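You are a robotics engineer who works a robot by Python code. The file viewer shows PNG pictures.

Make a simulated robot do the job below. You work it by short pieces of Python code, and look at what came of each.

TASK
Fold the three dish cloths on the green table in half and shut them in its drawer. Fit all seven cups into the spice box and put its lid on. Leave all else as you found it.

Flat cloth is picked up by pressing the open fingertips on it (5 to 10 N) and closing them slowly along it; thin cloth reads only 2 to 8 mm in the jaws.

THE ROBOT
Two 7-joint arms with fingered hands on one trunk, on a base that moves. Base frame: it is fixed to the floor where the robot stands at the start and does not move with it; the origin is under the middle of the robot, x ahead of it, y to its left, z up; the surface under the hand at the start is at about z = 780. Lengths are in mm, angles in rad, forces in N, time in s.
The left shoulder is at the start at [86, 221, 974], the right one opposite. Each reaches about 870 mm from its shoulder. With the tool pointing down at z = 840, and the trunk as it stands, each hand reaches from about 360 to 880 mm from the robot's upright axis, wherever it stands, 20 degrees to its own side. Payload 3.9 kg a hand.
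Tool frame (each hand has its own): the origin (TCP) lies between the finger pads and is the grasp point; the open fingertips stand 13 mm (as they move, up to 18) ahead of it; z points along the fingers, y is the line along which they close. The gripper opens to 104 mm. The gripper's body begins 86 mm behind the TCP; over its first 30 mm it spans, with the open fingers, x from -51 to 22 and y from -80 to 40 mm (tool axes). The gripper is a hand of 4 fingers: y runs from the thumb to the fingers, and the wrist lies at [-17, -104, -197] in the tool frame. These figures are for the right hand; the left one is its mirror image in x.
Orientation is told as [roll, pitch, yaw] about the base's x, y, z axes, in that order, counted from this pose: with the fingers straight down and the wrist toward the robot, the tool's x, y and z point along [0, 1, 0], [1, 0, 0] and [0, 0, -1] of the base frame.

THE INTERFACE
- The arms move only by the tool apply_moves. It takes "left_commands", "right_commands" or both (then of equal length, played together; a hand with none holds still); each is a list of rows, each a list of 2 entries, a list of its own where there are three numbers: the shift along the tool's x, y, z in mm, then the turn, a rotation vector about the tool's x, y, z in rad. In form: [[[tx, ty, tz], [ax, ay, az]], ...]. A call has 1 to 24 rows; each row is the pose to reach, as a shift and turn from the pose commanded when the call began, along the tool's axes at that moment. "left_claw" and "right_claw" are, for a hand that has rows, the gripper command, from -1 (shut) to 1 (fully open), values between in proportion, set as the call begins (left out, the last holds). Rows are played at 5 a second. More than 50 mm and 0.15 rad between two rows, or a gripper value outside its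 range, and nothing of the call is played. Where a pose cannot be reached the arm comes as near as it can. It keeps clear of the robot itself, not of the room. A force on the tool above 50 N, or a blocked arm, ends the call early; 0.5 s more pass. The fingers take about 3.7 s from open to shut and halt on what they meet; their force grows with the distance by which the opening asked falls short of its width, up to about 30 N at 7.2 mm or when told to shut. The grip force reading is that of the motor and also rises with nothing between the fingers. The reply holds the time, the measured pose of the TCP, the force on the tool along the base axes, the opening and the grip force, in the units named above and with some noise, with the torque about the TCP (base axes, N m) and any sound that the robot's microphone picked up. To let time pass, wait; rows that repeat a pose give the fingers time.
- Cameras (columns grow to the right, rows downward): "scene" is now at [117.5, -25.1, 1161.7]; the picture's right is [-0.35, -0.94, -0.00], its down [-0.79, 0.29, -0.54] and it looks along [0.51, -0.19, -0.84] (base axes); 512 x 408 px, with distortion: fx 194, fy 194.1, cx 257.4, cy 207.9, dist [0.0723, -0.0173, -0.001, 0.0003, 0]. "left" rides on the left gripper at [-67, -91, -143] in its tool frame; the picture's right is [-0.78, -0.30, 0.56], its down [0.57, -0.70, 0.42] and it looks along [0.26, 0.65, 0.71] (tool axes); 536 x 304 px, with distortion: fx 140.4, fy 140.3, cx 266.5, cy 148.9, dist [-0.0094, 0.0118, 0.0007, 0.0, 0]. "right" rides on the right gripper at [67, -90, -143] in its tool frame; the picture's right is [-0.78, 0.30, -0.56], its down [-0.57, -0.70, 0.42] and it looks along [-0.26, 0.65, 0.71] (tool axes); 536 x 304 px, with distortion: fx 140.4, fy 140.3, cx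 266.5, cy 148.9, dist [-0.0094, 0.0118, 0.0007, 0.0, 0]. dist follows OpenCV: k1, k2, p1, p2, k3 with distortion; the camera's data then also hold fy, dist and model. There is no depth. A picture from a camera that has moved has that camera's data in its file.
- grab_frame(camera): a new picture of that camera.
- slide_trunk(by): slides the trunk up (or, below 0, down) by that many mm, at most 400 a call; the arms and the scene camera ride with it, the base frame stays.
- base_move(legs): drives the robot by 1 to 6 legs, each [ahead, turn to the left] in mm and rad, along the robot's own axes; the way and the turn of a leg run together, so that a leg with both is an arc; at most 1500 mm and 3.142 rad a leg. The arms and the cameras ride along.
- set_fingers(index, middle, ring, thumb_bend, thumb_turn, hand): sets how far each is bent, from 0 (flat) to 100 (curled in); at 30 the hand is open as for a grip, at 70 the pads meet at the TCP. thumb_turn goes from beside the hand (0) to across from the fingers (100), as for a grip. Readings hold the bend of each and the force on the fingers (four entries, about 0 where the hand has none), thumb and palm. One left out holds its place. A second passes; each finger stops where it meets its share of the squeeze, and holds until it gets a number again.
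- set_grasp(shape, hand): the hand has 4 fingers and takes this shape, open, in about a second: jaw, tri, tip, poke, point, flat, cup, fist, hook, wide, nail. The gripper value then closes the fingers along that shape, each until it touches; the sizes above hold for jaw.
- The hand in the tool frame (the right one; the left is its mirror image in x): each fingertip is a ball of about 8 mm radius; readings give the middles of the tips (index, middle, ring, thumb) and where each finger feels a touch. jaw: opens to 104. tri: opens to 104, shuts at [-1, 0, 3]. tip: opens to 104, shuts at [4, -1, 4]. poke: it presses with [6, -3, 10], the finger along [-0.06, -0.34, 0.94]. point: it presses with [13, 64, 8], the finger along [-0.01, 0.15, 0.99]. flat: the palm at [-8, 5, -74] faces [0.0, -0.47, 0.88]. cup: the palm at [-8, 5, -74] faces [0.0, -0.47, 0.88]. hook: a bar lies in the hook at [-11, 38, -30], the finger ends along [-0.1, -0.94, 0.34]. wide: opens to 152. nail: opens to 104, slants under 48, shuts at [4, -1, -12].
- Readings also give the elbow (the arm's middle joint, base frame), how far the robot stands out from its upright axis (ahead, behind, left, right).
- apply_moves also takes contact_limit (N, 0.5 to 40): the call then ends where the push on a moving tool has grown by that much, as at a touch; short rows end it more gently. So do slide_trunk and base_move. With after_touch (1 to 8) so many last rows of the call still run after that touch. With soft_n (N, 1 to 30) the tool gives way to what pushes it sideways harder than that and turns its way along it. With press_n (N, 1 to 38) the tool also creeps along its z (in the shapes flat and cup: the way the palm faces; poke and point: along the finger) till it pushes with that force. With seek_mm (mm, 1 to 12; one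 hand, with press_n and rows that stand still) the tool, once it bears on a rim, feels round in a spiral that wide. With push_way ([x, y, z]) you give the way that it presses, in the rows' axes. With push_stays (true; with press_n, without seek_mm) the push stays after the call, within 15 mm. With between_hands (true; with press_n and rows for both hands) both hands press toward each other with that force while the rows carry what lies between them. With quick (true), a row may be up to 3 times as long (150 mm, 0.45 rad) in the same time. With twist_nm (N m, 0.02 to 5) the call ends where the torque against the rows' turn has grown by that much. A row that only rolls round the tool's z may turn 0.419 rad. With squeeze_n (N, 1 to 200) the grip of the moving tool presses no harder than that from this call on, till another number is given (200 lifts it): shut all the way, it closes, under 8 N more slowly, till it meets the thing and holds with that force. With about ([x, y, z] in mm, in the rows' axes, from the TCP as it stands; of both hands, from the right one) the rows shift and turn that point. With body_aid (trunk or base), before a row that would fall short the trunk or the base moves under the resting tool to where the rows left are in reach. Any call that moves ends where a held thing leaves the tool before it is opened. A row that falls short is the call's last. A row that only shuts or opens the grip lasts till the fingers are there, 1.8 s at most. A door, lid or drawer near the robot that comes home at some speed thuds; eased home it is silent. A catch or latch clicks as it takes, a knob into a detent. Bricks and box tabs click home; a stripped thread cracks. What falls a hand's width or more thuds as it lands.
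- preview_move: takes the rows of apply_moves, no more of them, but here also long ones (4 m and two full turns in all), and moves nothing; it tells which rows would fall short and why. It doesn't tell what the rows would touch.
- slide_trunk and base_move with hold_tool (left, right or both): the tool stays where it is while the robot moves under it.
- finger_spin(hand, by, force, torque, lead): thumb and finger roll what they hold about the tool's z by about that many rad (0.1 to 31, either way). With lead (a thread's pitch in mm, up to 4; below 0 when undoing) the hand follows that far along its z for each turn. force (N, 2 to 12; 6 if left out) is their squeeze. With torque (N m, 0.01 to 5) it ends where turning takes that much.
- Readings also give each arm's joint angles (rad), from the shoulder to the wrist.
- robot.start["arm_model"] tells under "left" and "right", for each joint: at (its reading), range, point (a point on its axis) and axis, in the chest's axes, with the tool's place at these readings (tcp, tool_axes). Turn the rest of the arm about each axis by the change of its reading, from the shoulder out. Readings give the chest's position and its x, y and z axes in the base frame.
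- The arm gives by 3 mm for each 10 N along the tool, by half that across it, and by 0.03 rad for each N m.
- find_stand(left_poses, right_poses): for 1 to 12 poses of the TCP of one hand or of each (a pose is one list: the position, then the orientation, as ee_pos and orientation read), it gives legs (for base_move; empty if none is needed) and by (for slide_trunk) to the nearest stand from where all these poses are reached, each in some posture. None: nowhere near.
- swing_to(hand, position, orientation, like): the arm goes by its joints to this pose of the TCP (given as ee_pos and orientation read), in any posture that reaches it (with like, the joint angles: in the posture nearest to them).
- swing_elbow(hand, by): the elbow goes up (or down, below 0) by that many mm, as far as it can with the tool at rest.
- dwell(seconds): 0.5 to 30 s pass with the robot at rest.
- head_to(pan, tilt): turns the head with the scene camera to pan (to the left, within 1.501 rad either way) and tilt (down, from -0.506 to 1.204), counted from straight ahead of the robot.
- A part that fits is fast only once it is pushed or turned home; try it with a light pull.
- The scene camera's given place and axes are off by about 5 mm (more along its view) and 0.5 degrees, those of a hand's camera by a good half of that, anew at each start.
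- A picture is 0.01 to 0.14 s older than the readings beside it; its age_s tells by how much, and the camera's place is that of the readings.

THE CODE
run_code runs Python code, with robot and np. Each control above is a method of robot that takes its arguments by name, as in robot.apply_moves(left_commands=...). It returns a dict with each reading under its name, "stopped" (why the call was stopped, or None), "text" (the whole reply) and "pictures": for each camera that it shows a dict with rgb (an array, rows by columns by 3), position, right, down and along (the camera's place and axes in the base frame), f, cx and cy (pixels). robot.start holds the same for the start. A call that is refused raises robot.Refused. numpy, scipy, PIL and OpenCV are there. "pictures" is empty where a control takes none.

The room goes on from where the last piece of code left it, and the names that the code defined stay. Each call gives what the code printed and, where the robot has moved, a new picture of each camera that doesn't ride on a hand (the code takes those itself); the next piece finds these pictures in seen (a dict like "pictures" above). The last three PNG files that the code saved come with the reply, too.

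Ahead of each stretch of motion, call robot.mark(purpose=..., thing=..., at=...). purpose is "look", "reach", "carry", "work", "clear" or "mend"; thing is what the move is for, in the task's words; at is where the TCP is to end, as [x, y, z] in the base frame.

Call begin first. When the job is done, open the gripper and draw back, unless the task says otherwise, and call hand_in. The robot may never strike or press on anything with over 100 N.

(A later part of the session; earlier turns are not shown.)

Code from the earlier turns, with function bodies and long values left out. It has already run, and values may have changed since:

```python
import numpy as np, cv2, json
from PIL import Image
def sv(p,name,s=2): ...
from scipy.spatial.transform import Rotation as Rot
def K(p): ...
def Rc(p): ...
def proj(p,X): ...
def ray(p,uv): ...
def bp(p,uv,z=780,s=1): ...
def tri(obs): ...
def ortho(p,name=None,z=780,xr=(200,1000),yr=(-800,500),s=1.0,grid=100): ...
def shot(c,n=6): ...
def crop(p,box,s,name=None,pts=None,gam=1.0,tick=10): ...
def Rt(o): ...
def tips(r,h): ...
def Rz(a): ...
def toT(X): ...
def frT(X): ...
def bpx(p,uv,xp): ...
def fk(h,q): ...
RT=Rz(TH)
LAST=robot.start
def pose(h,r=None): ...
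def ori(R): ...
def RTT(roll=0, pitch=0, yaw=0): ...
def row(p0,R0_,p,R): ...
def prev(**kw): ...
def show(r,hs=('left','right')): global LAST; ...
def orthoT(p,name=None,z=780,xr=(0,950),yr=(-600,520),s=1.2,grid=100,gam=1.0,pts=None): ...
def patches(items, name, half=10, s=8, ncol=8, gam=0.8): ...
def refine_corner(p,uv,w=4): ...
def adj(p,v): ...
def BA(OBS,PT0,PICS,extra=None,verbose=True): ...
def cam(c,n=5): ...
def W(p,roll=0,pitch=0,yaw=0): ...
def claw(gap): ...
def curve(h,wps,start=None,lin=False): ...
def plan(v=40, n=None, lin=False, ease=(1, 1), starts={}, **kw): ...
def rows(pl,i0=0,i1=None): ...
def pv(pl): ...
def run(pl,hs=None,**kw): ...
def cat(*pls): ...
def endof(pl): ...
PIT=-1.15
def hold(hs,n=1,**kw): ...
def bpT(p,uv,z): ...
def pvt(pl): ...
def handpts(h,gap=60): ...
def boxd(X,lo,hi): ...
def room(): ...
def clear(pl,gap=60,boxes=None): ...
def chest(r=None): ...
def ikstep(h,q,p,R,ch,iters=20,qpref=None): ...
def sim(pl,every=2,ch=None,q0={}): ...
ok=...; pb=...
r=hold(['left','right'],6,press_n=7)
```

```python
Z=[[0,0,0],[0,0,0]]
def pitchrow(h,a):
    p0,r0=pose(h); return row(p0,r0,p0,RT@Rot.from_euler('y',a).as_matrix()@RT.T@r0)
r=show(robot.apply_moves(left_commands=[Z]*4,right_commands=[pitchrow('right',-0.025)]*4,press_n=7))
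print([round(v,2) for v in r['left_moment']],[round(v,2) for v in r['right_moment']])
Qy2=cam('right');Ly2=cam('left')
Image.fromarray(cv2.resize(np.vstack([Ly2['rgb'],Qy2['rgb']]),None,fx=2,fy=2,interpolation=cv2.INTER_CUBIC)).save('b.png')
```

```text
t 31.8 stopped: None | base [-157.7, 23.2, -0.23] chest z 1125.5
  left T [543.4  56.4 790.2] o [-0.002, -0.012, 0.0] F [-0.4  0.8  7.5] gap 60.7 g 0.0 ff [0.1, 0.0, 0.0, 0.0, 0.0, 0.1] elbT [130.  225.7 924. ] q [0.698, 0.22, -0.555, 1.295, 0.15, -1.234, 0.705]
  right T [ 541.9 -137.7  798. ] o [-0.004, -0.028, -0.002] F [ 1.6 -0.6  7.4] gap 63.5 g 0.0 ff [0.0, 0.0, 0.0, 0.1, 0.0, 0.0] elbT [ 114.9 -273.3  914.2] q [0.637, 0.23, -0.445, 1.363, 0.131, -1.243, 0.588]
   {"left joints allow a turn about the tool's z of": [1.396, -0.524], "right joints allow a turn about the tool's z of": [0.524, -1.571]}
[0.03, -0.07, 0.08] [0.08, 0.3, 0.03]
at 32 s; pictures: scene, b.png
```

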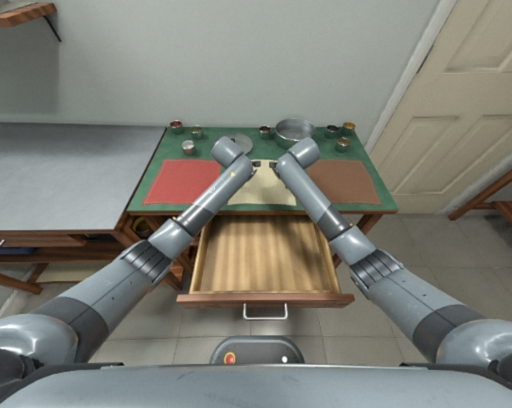

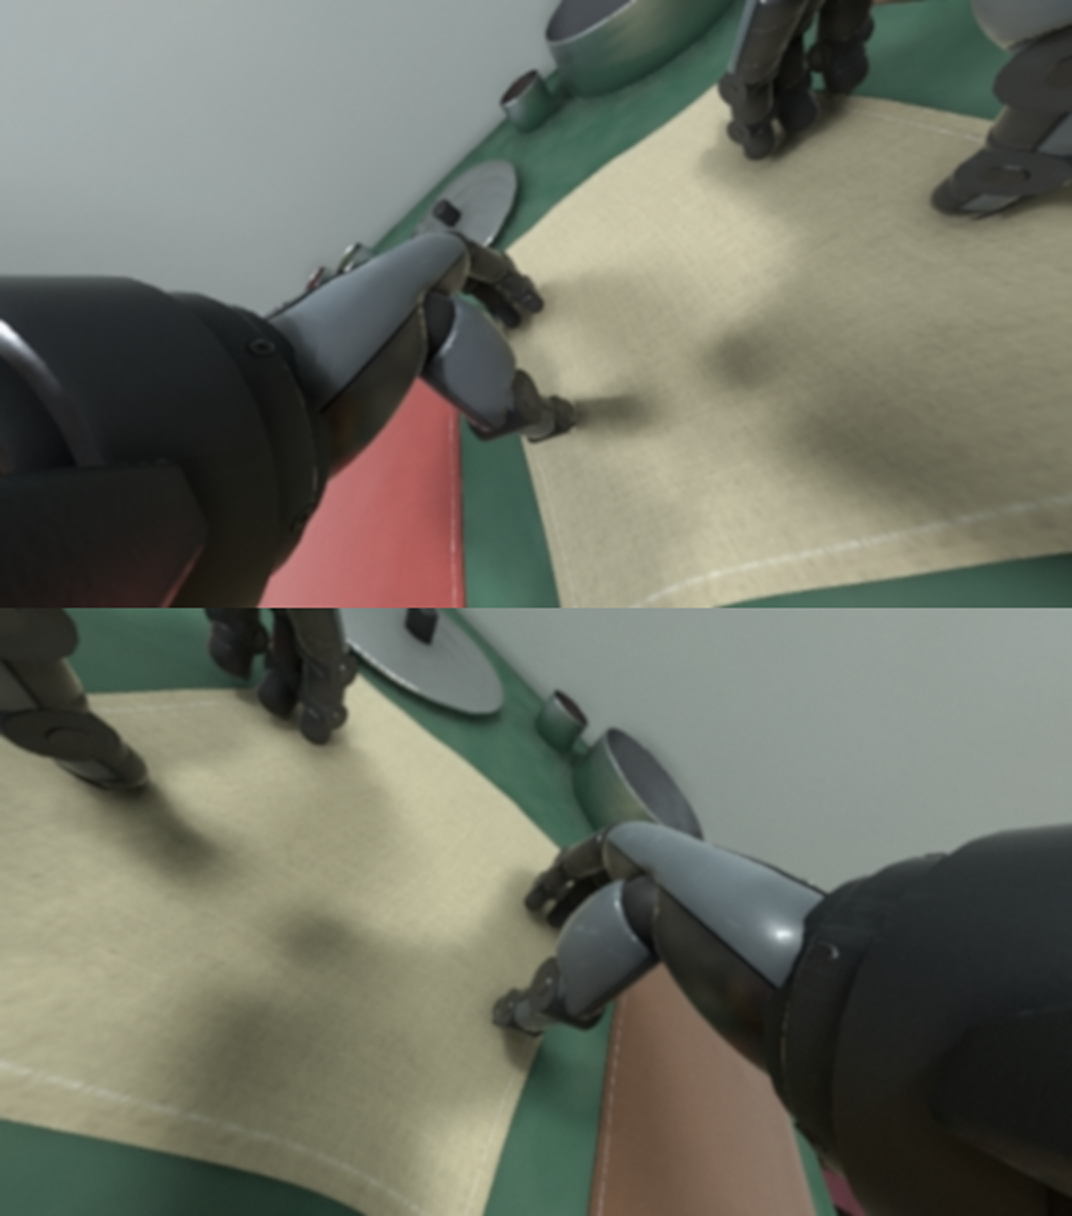

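```python
robot.mark(purpose='work',thing='yellow dish cloth',at=frT([542,-138,797]).tolist())
r=show(robot.apply_moves(left_commands=[Z]*14,right_commands=[pitchrow('right',0.011)]*14,press_n=7,left_claw=-1,right_claw=-1))
print([round(v,2) for v in r['left_moment']],[round(v,2) for v in r['right_moment']],r['left_fingertips'],r['right_fingertips'])
def both(name='b.png',s=2):
    global Lc,Qc
    Qc=cam('right',3);Lc=cam('left',3)
    Image.fromarray(cv2.resize(np.vstack([Lc['rgb'],Qc['rgb']]),None,fx=s,fy=s,interpolation=cv2.INTER_CUBIC)).save(name)
both()
```

```text
t 35.1 stopped: None | base [-157.8, 23.2, -0.23] chest z 1125.4
  left T [543.8  55.3 790.1] o [-0.007, -0.009, 0.0] F [ 1.1 -0.4  8.2] gap 2.0 g 29.1 ff [0.0, 0.1, 0.1, 0.0, 0.0, 0.0] elbT [131.2 224.9 925.1] q [0.702, 0.218, -0.553, 1.292, 0.155, -1.234, 0.703]
  right T [ 540.7 -137.9  794.8] o [-0.004, -0.021, 0.0] F [-1.7 -0.1  5. ] gap 8.5 g 30.5 ff [0.0, 0.1, 0.1, 0.0, 0.1, 0.1] elbT [ 114.6 -272.2  914. ] q [0.635, 0.229, -0.447, 1.358, 0.133, -1.243, 0.586]
   {"left joints allow a turn about the tool's z of": [1.396, -0.524], "right joints allow a turn about the tool's z of": [0.524, -1.571]}
[-0.03, -0.01, 0.02] [0.0, -0.02, -0.01] [[-7.2, 3.5, 4.0], [10.7, 6.5, -0.1], [28.9, 1.1, -0.3], [1.9, -6.9, 0.0]] [[6.7, 7.1, 1.6], [-11.3, 6.4, 1.2], [-30.0, 5.8, 0.2], [-0.1, -6.8, 0.3]]
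at 35 s; pictures: scene, b.png
```

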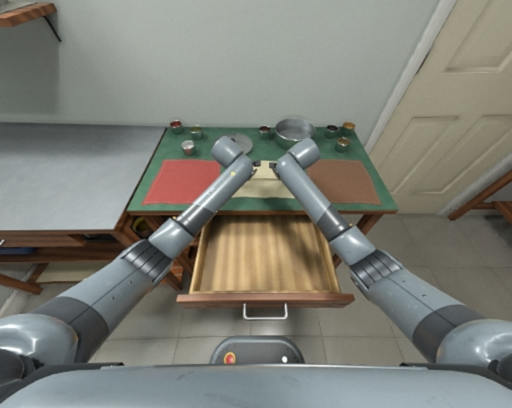

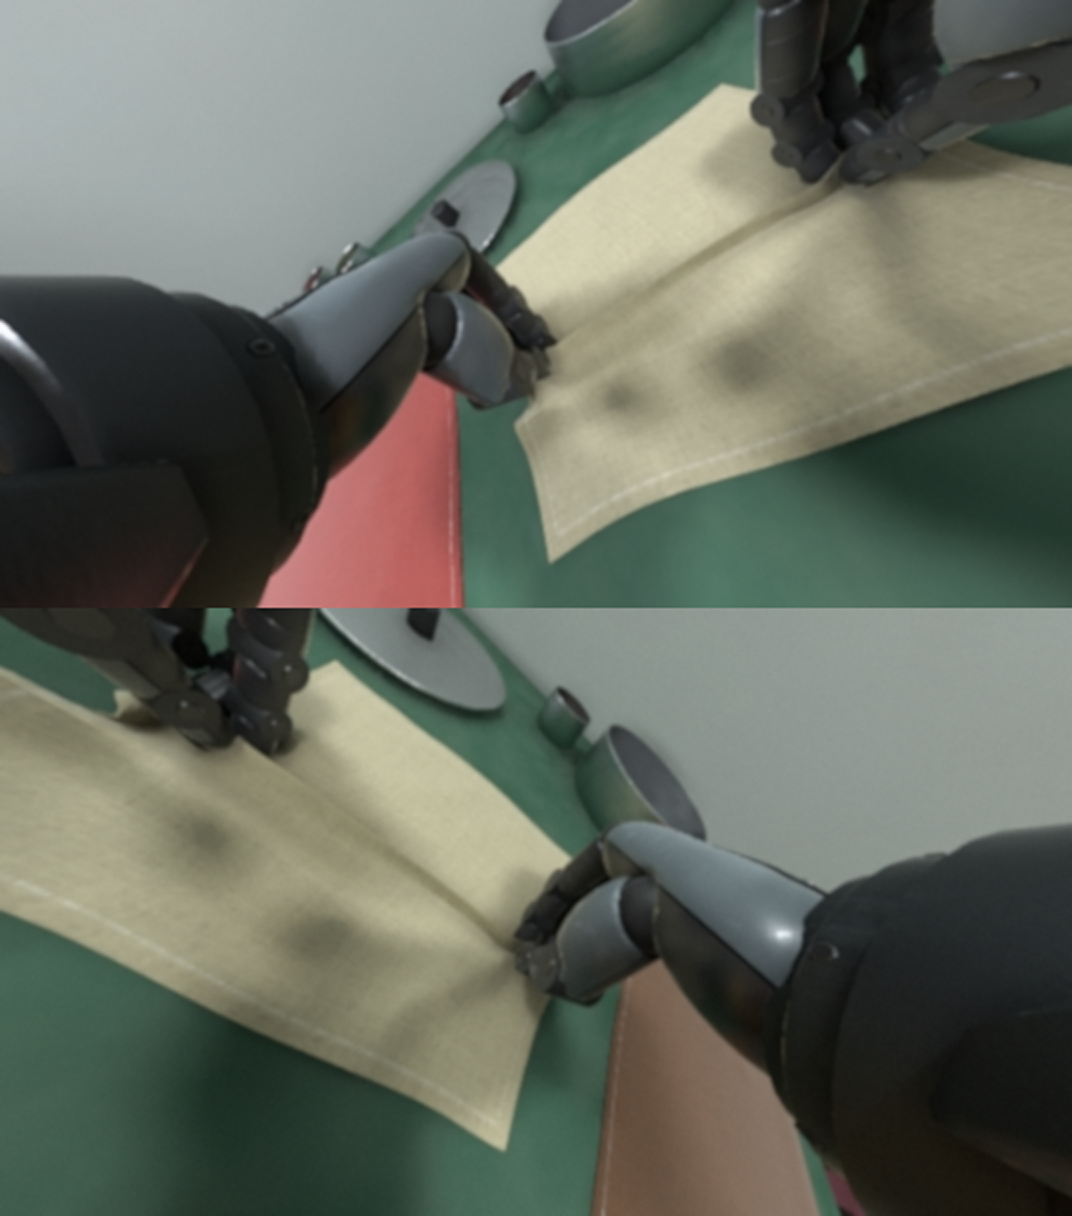

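```python
def both_o(z,xr,yr,name='a.png',s=1.8):
    a=orthoT(Qc,None,z,xr,yr,s,50);b=orthoT(Lc,None,z,xr,yr,s,50)
    Image.fromarray(np.hstack([b,a])).save(name)
both_o(783,(350,750),(-250,150))
robot.mark(purpose='work',thing='yellow dish cloth (fold)',at=frT([525,-138,915]).tolist())
r=run(plan(right=[W((540,-138,850)),W((525,-138,920))],left=[W((543,56,844)),W((526,56,914))],v=20))
both()
S=cam('scene'); crop(S,(190,120,340,240),8,'c.png')
```

```text
t 37.6 stopped: None | base [-157.7, 23.2, -0.23] chest z 1125.5
  right T [ 526.5 -137.9  917. ] o [0.001, 0.0, 0.0] F [-0.2  2.9  0.1] gap 0.0 g 30.1 ff [0.1, 0.0, 0.1, 0.0, 0.0, 0.0] elbT [ 142.5 -272.2  941.1] q [0.756, 0.246, -0.351, 1.552, 0.208, -1.567, 0.541]
  left T [527.2  56.  908.6] o [0.002, 0.009, -0.002] F [-0.3 -3.1  0.1] gap 0.7 g 29.4 ff [0.0, 0.0, 0.1, 0.0, 0.0, 0.0] elbT [153.6 226.  948.8] q [0.799, 0.237, -0.456, 1.504, 0.218, -1.553, 0.651]
   {"left joints allow a turn about the tool's z of": [1.745, -0.524], "right joints allow a turn about the tool's z of": [0.349, -1.745]}
at 38 s; pictures: scene, a.png, b.png, c.png
```

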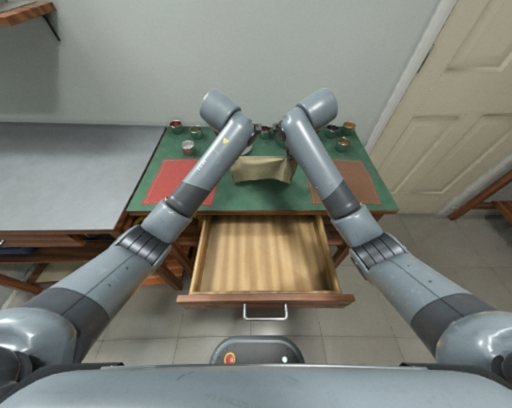

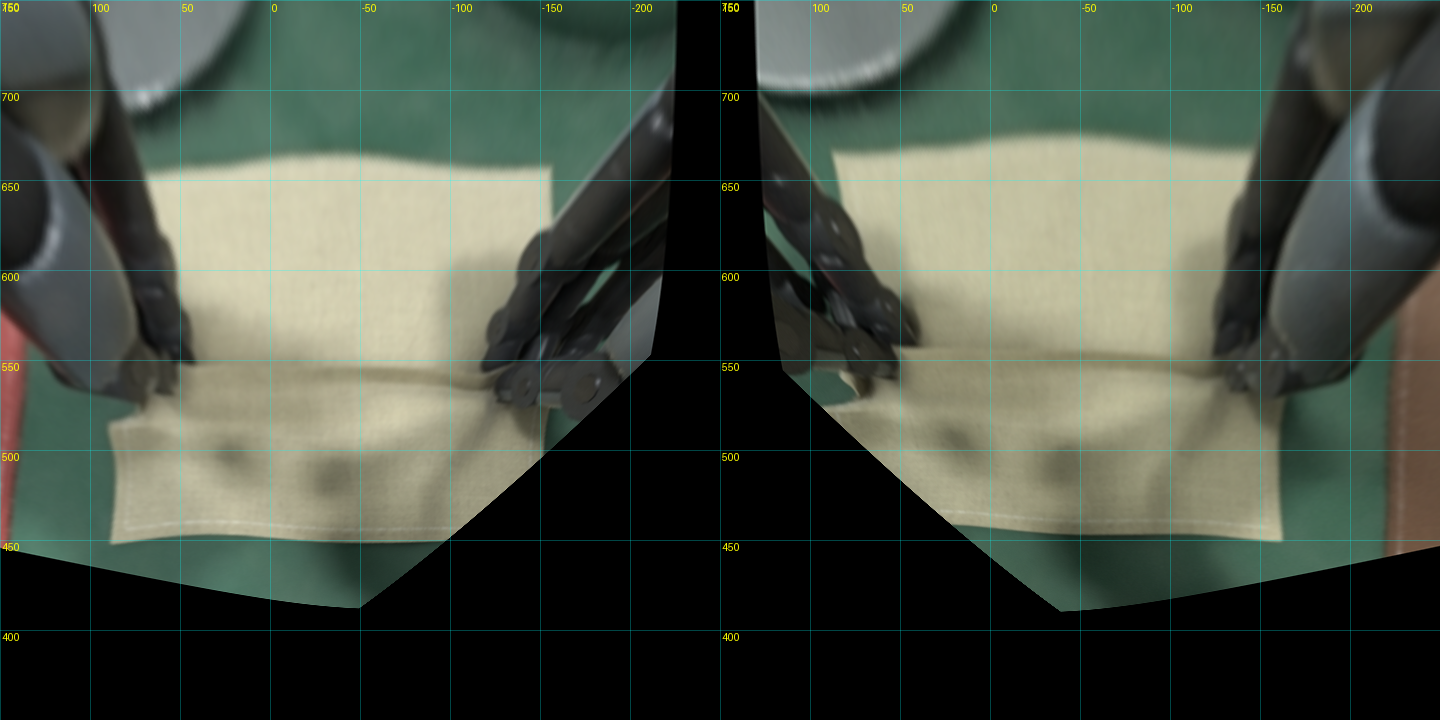

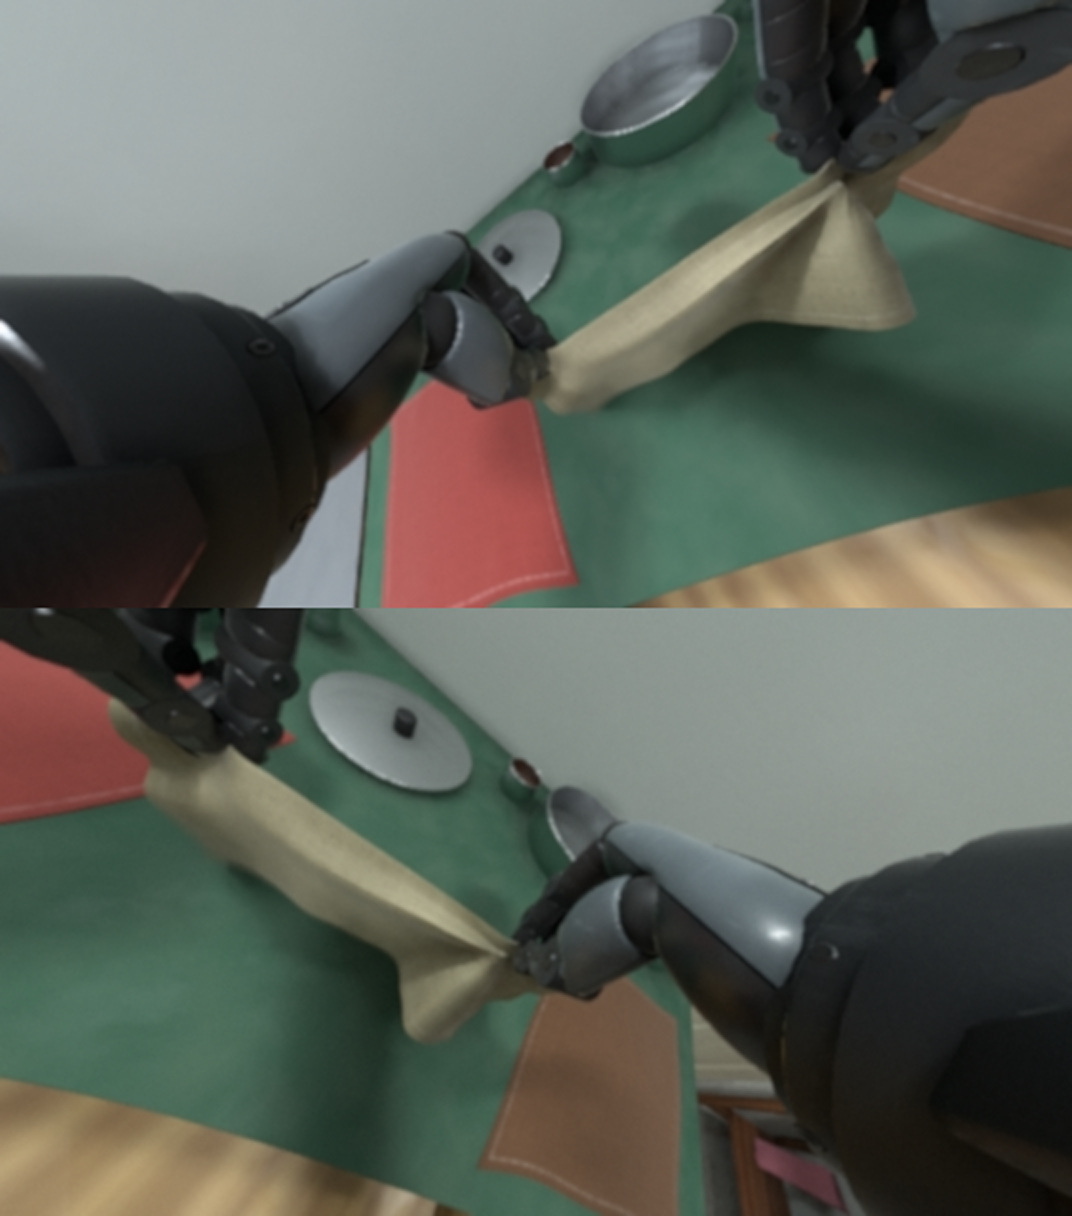

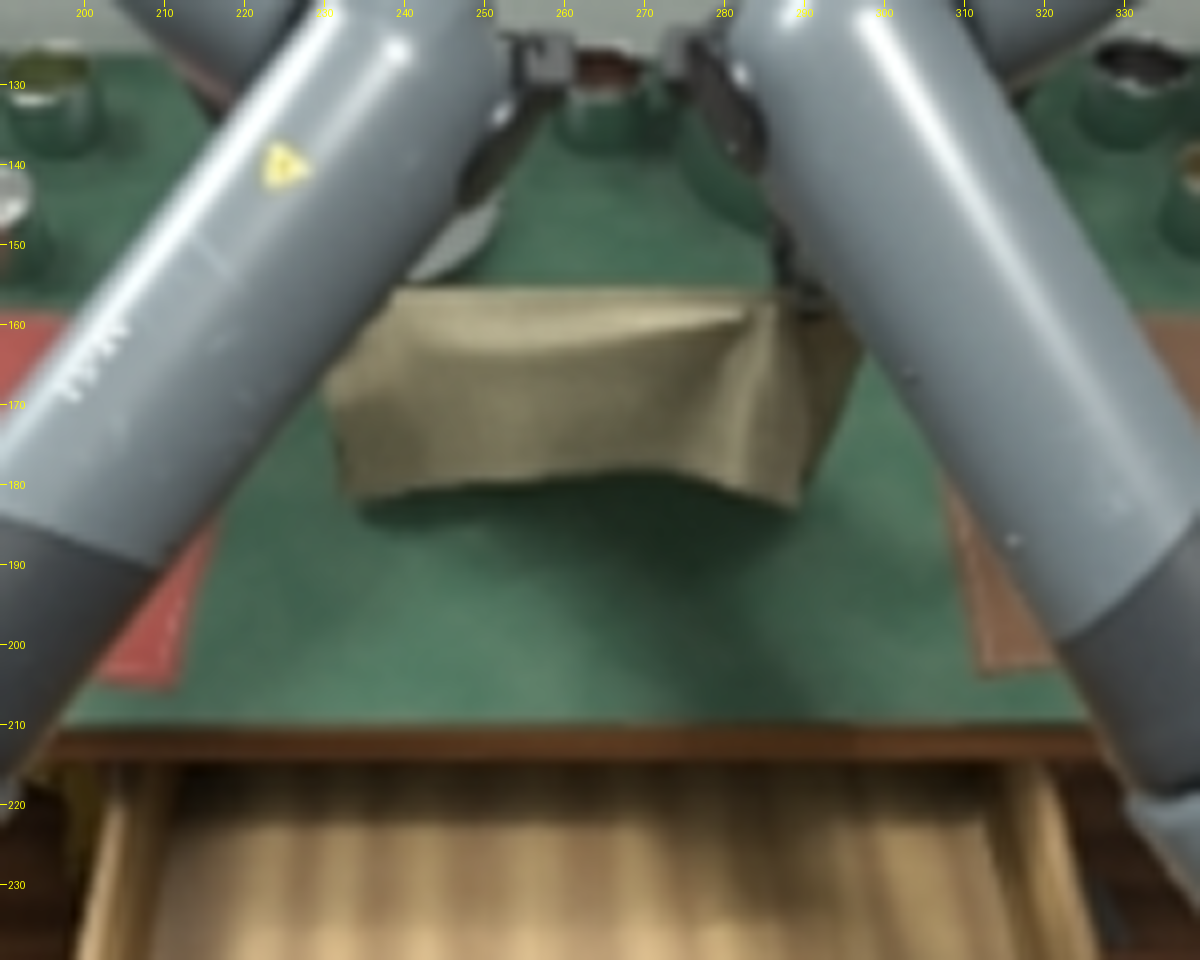

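```python
for xp in (510,525,540): print(xp,bpx(S,[(234,182.5),(255,179.5),(272,178.3),(289,183),(260,155.7),(231,168)],xp).round().tolist())
print(toT(tri([(S,(289,183),1),(Lc,(457,158),1),(Qc,(213,216),1)])[0]),tri([(S,(289,183),1),(Lc,(457,158),1),(Qc,(213,216),1)])[1])
print(toT(tri([(S,(272,178.3),1),(Lc,(372,162),1),(Qc,(199,177),1)])[0]))
crop(Lc,(250,40,500,220),5,'a.png',gam=0.8);crop(Qc,(40,30,300,230),5,'b.png',gam=0.8)
print(LAST['left_fingertips'],LAST['right_fingertips'])
```

```text
510 [[510.0, 73.0, 801.0], [510.0, -8.0, 817.0], [510.0, -72.0, 823.0], [510.0, -139.0, 798.0], [510.0, -26.0, 924.0], [510.0, 77.0, 872.0]]
525 [[525.0, 75.0, 786.0], [525.0, -8.0, 802.0], [525.0, -73.0, 809.0], [525.0, -142.0, 783.0], [525.0, -26.0, 913.0], [525.0, 79.0, 859.0]]
540 [[540.0, 78.0, 771.0], [540.0, -8.0, 788.0], [540.0, -75.0, 795.0], [540.0, -146.0, 769.0], [540.0, -26.0, 902.0], [540.0, 82.0, 846.0]]
[ 469.3 -123.8  835.8] [6.1, 4.3, 4.2]
[511.  -70.8 819.3]
[[-7.2, 3.5, 4.0], [10.7, 6.5, -0.1], [28.8, -0.2, 0.5], [2.1, -6.3, 1.1]] [[6.7, 5.1, 3.7], [-9.8, 2.9, 3.8], [-28.6, -0.5, 0.3], [-0.2, -6.9, 1.1]]
at 38 s; pictures: a.png, b.png
```

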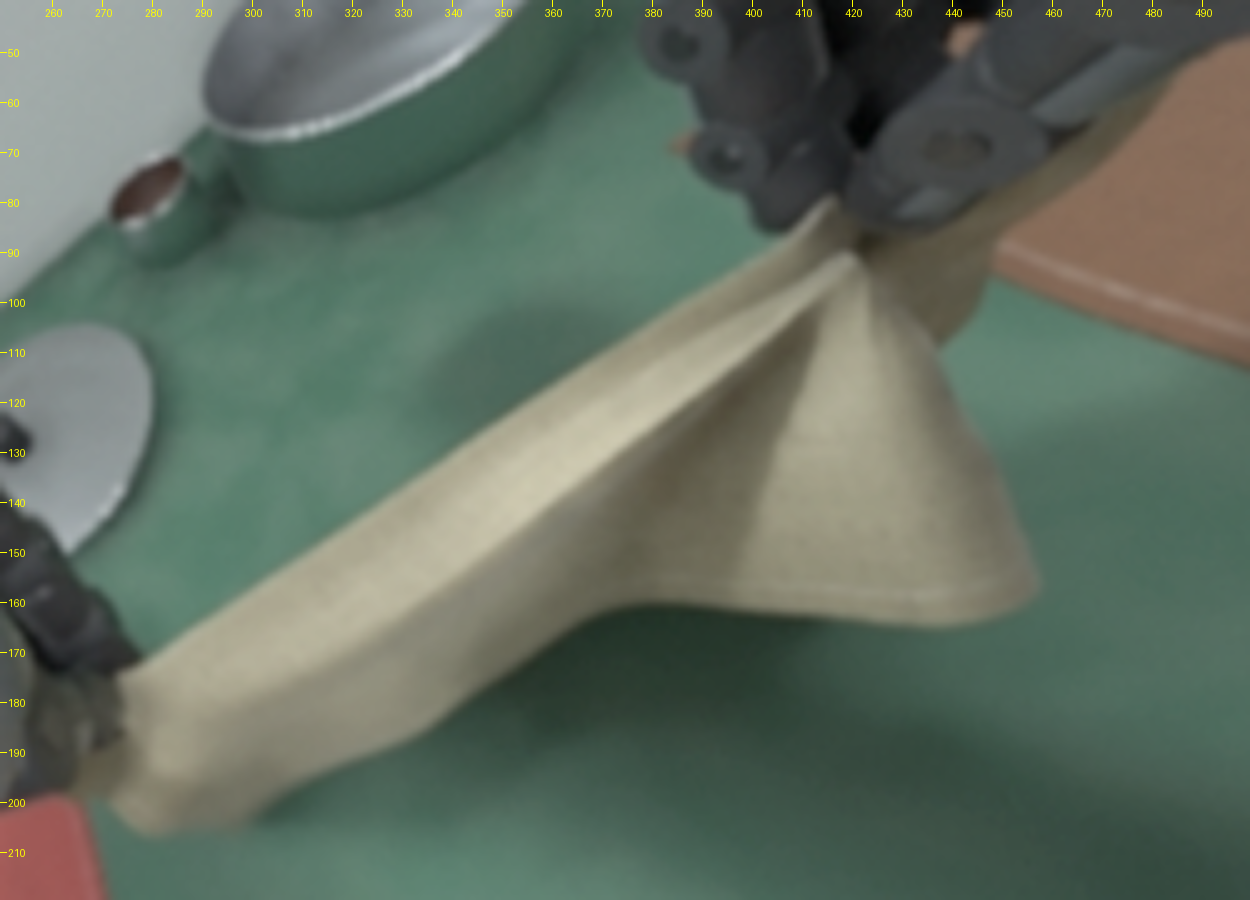

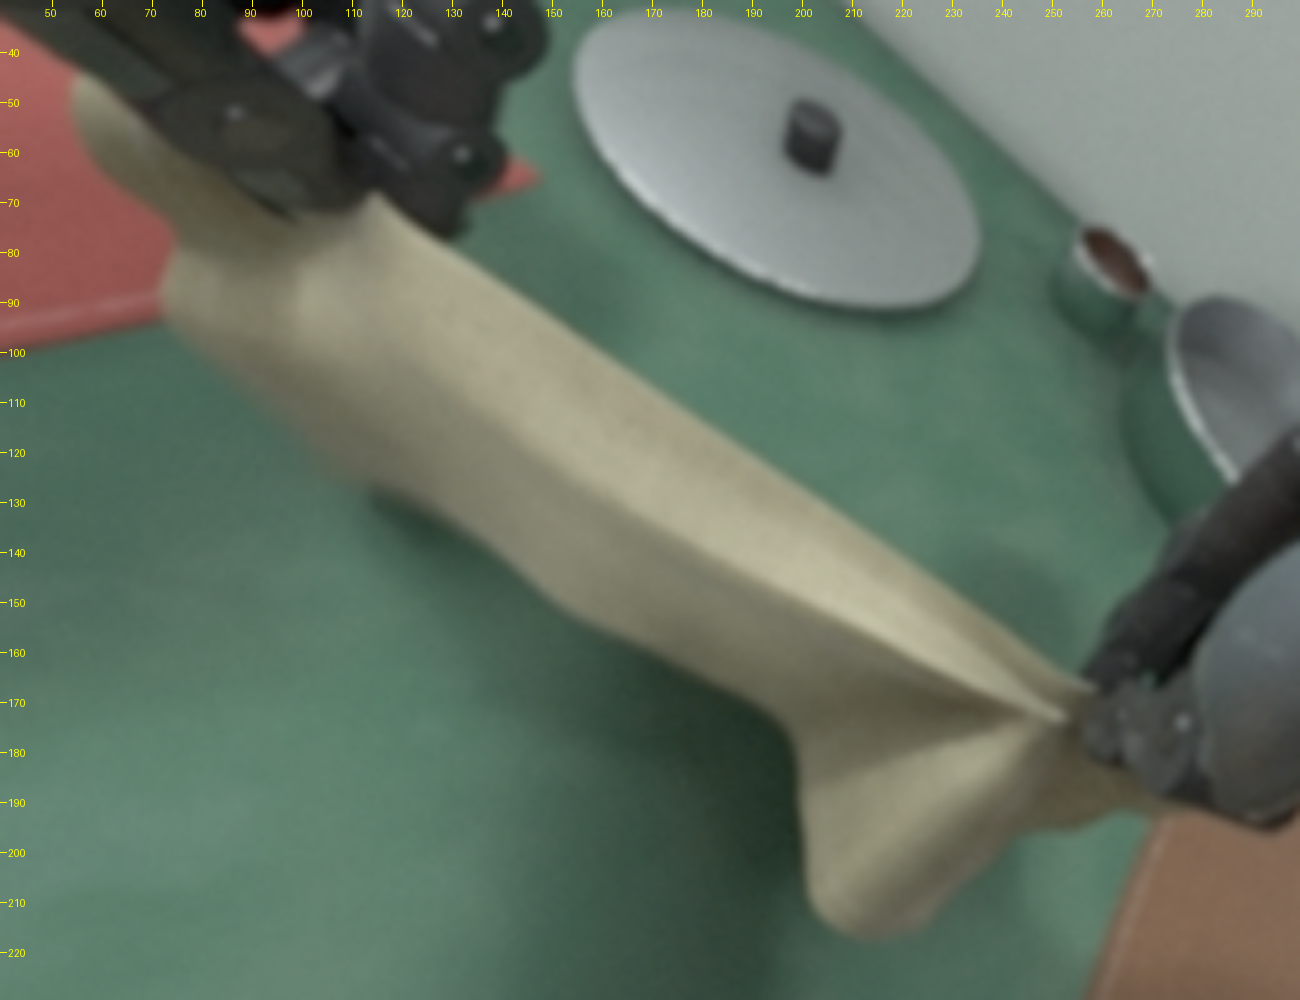

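```python
def pair(wps,yc,half=96,dz=(-3,2.5),pit=None):
    return dict(left=[W((w[0],yc+half,w[1]+dz[0]),0,w[2] if len(w)>2 else 0,0) for w in wps],right=[W((w[0],yc-half,w[1]+dz[1]),0,w[2] if len(w)>2 else 0,0) for w in wps])
pa=plan(**pair([(400,922),(250,890),(197,830),(200,795)],-39),v=30,ease=(1,0))
pb=plan(**pair([(240,772),(290,730),(325,688)],-39),v=17,ease=(0,1),starts=endof(pa))
al=cat(pa,pb); print(len(pa['left']),len(pb['left']),{h:c.min() for h,c in clear(al,10).items()})
if pv(al):
    robot.mark(purpose='carry',thing='yellow dish cloth',at=frT([325,-135,690]).tolist())
    r=run(pa)
    both('a.png')
    r=run(pb)
    both('b.png')
    S=cam('scene'); crop(S,(180,190,360,310),7,'c.png')
```

```text
15 11 {'left': np.float64(12.0), 'right': np.float64(17.000000000000057)}
preview 26 left hand would fall short: row 12 (row 12: the arm would meet the robot's body; short by 5.0 mm and 0.0 rad; another posture of the arm reaches the last pose; with body_aid the robot looks for a place from which the rows are in reach) | right hand would fall short: row 11, 12, 13, 14, 15 (row 11: the arm would meet the robot's body; short by 9.0 mm and 0.0 rad; another posture of the arm reaches the last pose; with body_aid the robot looks for a place from which the rows are in reach)
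at 38 s; pictures: scene
```

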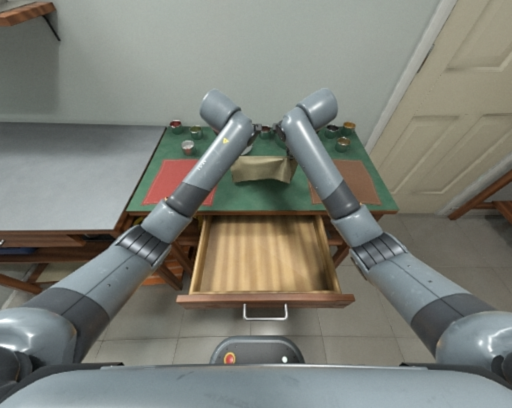

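```python
for wp in ([(400,918),(300,860),(225,808),(203,795)],[(400,915),(320,850),(240,800),(205,792)],[(400,915),(320,850),(245,800),(220,792)]):
    pa=plan(**pair(wp,-39),v=30,ease=(1,1))
    pb=plan(**pair([(245,772),(293,730),(328,688)],-39),v=17,ease=(1,1),starts=endof(pa))
    al=cat(pa,pb); print(len(pa['left']),len(pb['left']),{h:c.min() for h,c in clear(al,10).items()})
    ok=pv(pa) and pv(al)
    if ok: break
if ok:
    robot.mark(purpose='carry',thing='yellow dish cloth',at=frT([328,-135,690]).tolist())
    r=run(pa)
    both('a.png')
    S=cam('scene'); crop(S,(180,190,360,310),7,'c.png')
```

```text
14 12 {'left': np.float64(12.0), 'right': np.float64(14.000000000000114)}
preview 14 every row is in reach
preview 26 every row is in reach
t 41.7 stopped: None | base [-157.7, 23.2, -0.23] chest z 1125.9
  left T [202.6  56.7 792.4] o [0.004, -0.002, 0.003] F [-0.  -3.5  0. ] gap 0.7 g 29.7 ff [0.0, 0.0, 0.0, 0.0, 0.0, 0.1] elbT [-103.7  323.1  861.1] q [-0.112, 0.501, -0.953, 2.431, -0.356, -1.599, 0.96]
  right T [ 202.8 -134.   798.4] o [0.001, 0.002, -0.002] F [-0.5  3.2  0.1] gap 0.0 g 29.8 ff [0.1, 0.1, 0.0, 0.0, 0.1, 0.1] elbT [-151.9 -349.9  863. ] q [-0.271, 0.464, -0.789, 2.496, -0.328, -1.52, 0.773]
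   {"left joints allow a turn about the tool's z of": [5.061, -0.524], "right joints allow a turn about the tool's z of": [0.349, 0.0]}
at 43 s; pictures: scene, a.png, c.png
```

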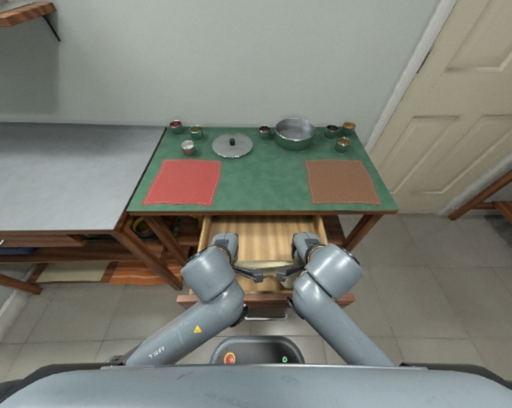

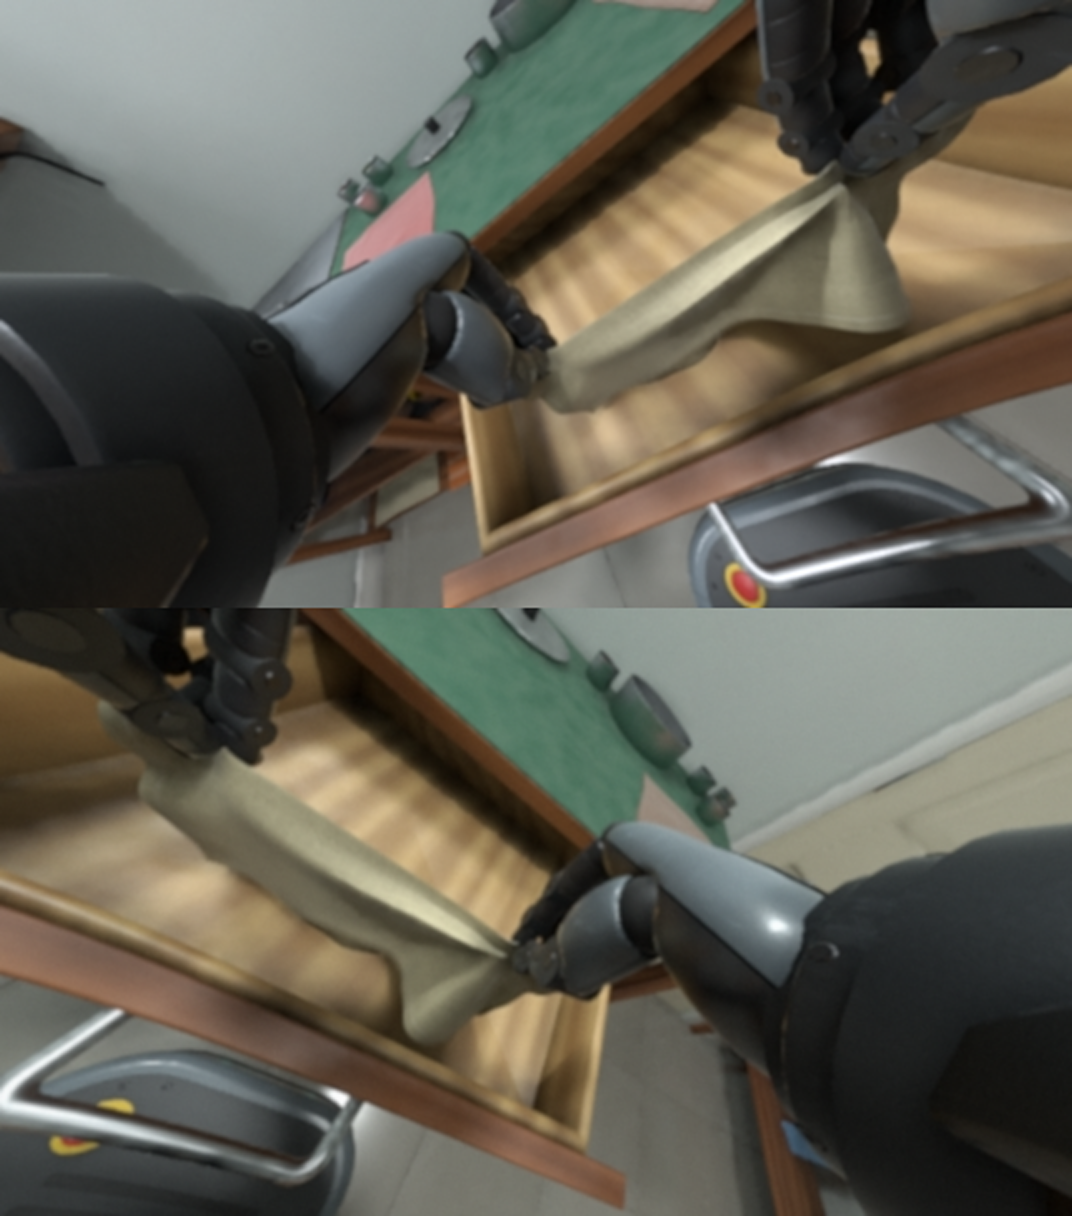

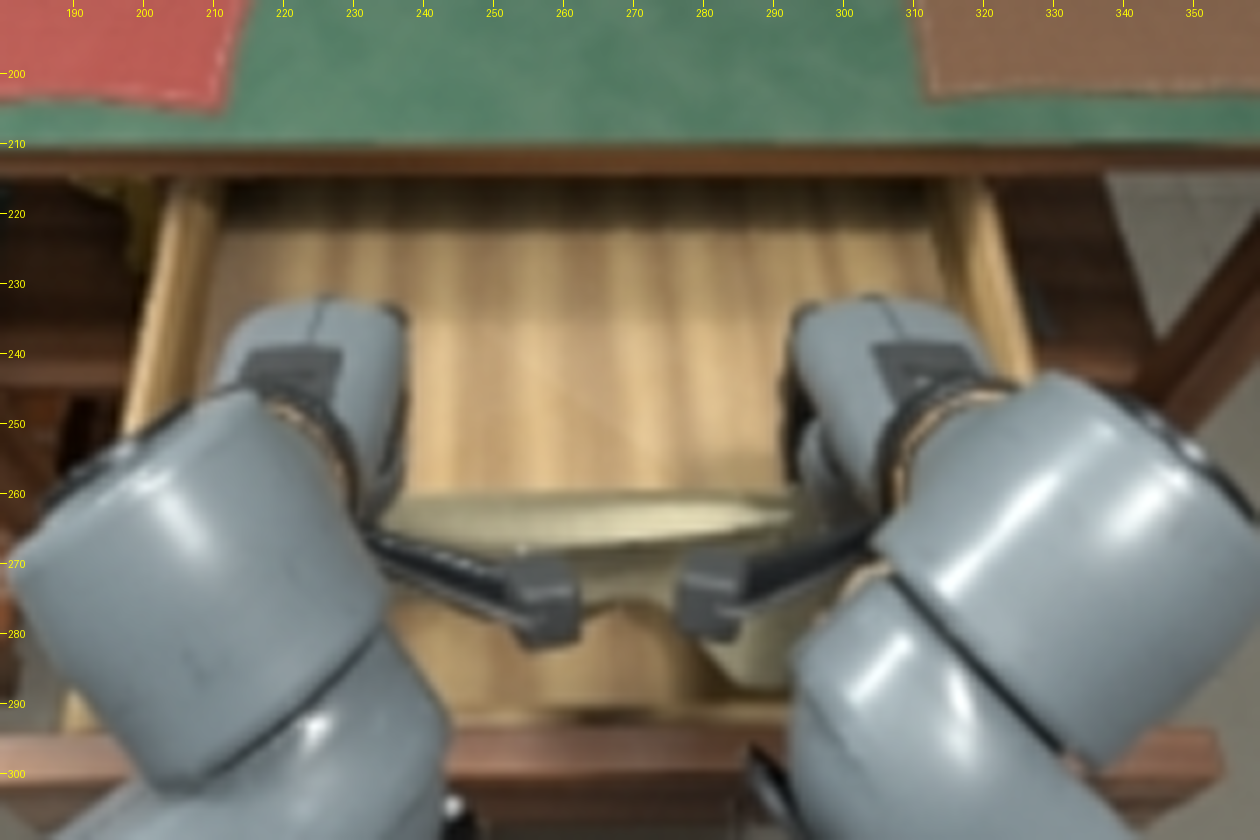

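```python
pb=plan(**pair([(245,772),(293,730),(330,688)],-39,half=94.5),v=17)
r=run(pb)
both('a.png')
both_o(665,(130,480),(-260,190),'b.png',1.6)
```

```text
t 45.5 stopped: None | base [-157.7, 23.2, -0.23] chest z 1126.2
  left T [330.6  55.  684.3] o [-0.005, 0.0, 0.005] F [-0.1 -0.4  0.2] gap 0.7 g 30.0 ff [0.0, 0.0, 0.1, 0.0, 0.0, 0.1] elbT [-34.5 298.7 856.1] q [0.099, 0.41, -0.817, 1.883, -0.169, -1.243, 0.977]
  right T [ 330.3 -134.1  691.1] o [0.002, 0.002, -0.004] F [-0.3 -0.2  1.3] gap 0.0 g 29.7 ff [0.0, 0.1, 0.0, 0.0, 0.0, 0.0] elbT [ -69.5 -328.5  849.8] q [-0.009, 0.37, -0.667, 1.936, -0.157, -1.213, 0.787]
   {"left joints allow a turn about the tool's z of": [4.363, -0.524], "right joints allow a turn about the tool's z of": [0.524, -4.363]}
at 45 s; pictures: scene, a.png, b.png
```

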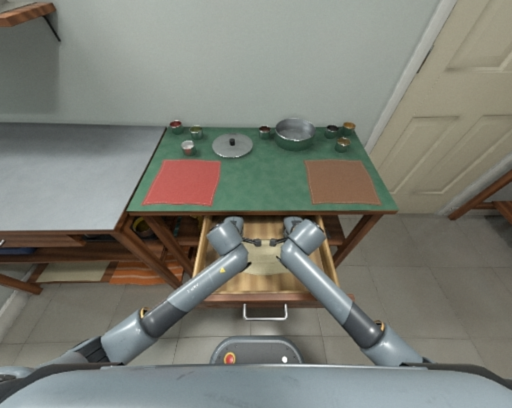

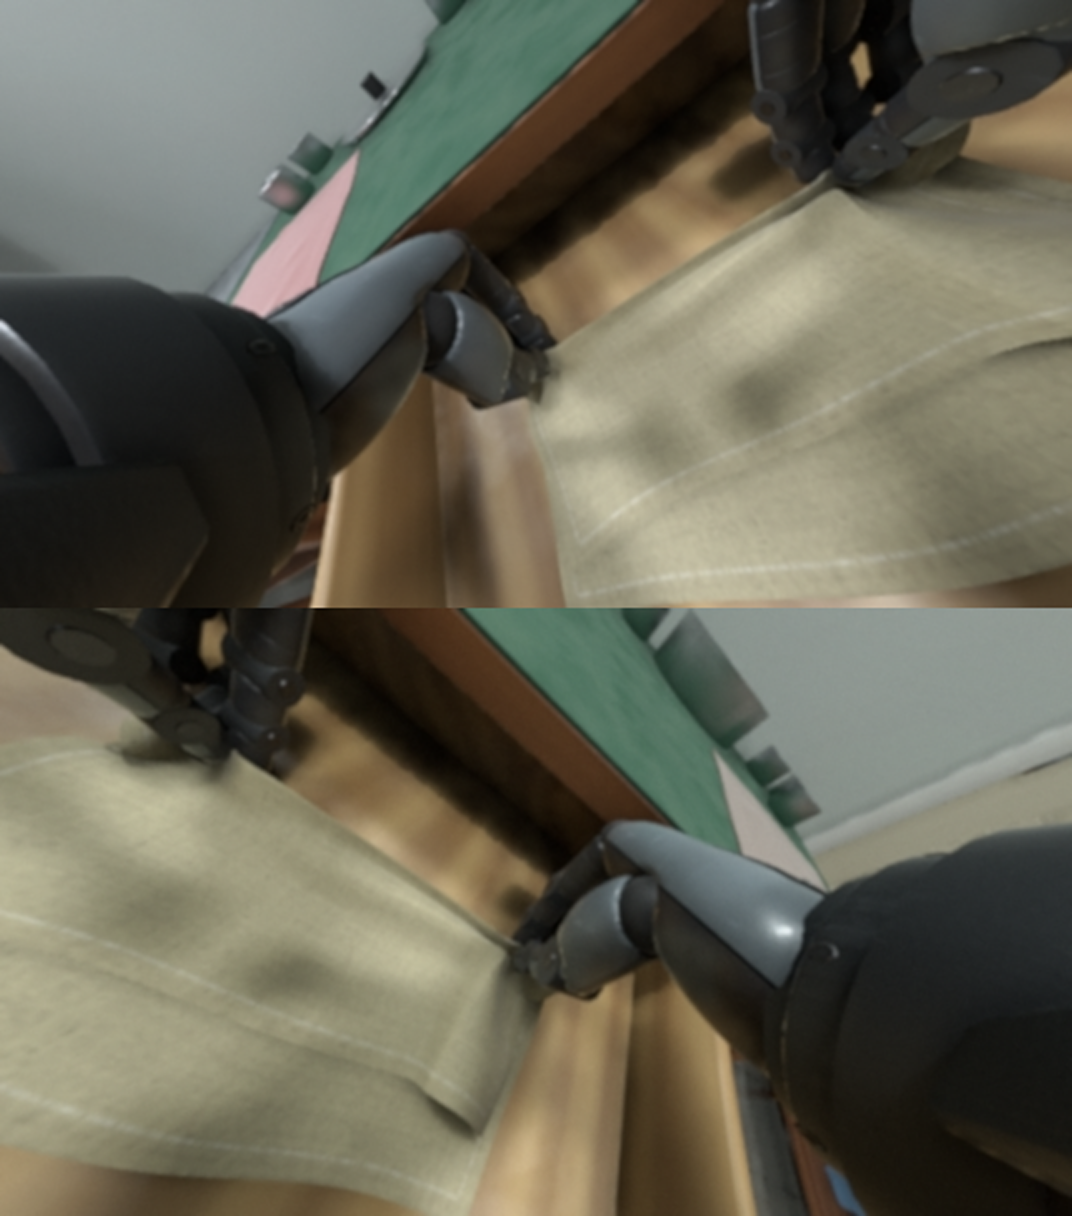

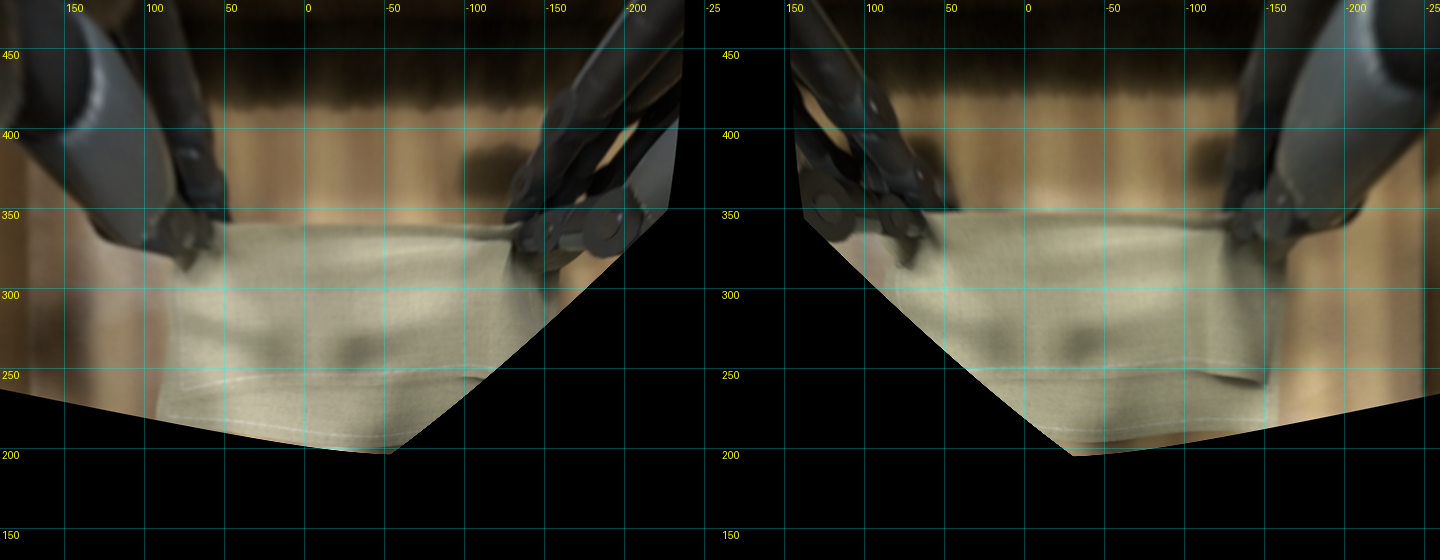

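```python
robot.mark(purpose='mend',thing='yellow dish cloth (even out the halves)',at=frT([295,-135,690]).tolist())
pb=plan(**pair([(293,728),(250,760),(207,763)],-39,half=94.5),v=17)
if pv(pb):
    r=run(pb)
    both('a.png')
    both_o(662,(100,450),(-260,190),'b.png',1.6)
    S=cam('scene'); crop(S,(180,190,360,310),7,'c.png')
```

```text
preview 11 every row is in reach
t 48.0 stopped: None | base [-157.7, 23.2, -0.23] chest z 1126.1
  left T [206.2  55.7 761. ] o [0.001, -0.004, -0.005] F [ 0.  -2.8 -0.1] gap 0.7 g 29.5 ff [0.0, 0.1, 0.0, 0.1, 0.0, 0.0] elbT [-112.9  327.   864.1] q [-0.143, 0.518, -0.949, 2.354, -0.367, -1.489, 0.984]
  right T [ 205.9 -133.7  765.5] o [0.003, 0.002, 0.007] F [-0.3  2.4  0.1] gap 0.0 g 29.9 ff [0.0, 0.0, 0.0, 0.1, 0.0, 0.1] elbT [-162.  -354.1  868. ] q [-0.304, 0.485, -0.784, 2.417, -0.335, -1.401, 0.798]
   {"left joints allow a turn about the tool's z of": [5.934, -0.524], "right joints allow a turn about the tool's z of": [0.524, -5.585]}
at 50 s; pictures: scene, a.png, b.png, c.png
```

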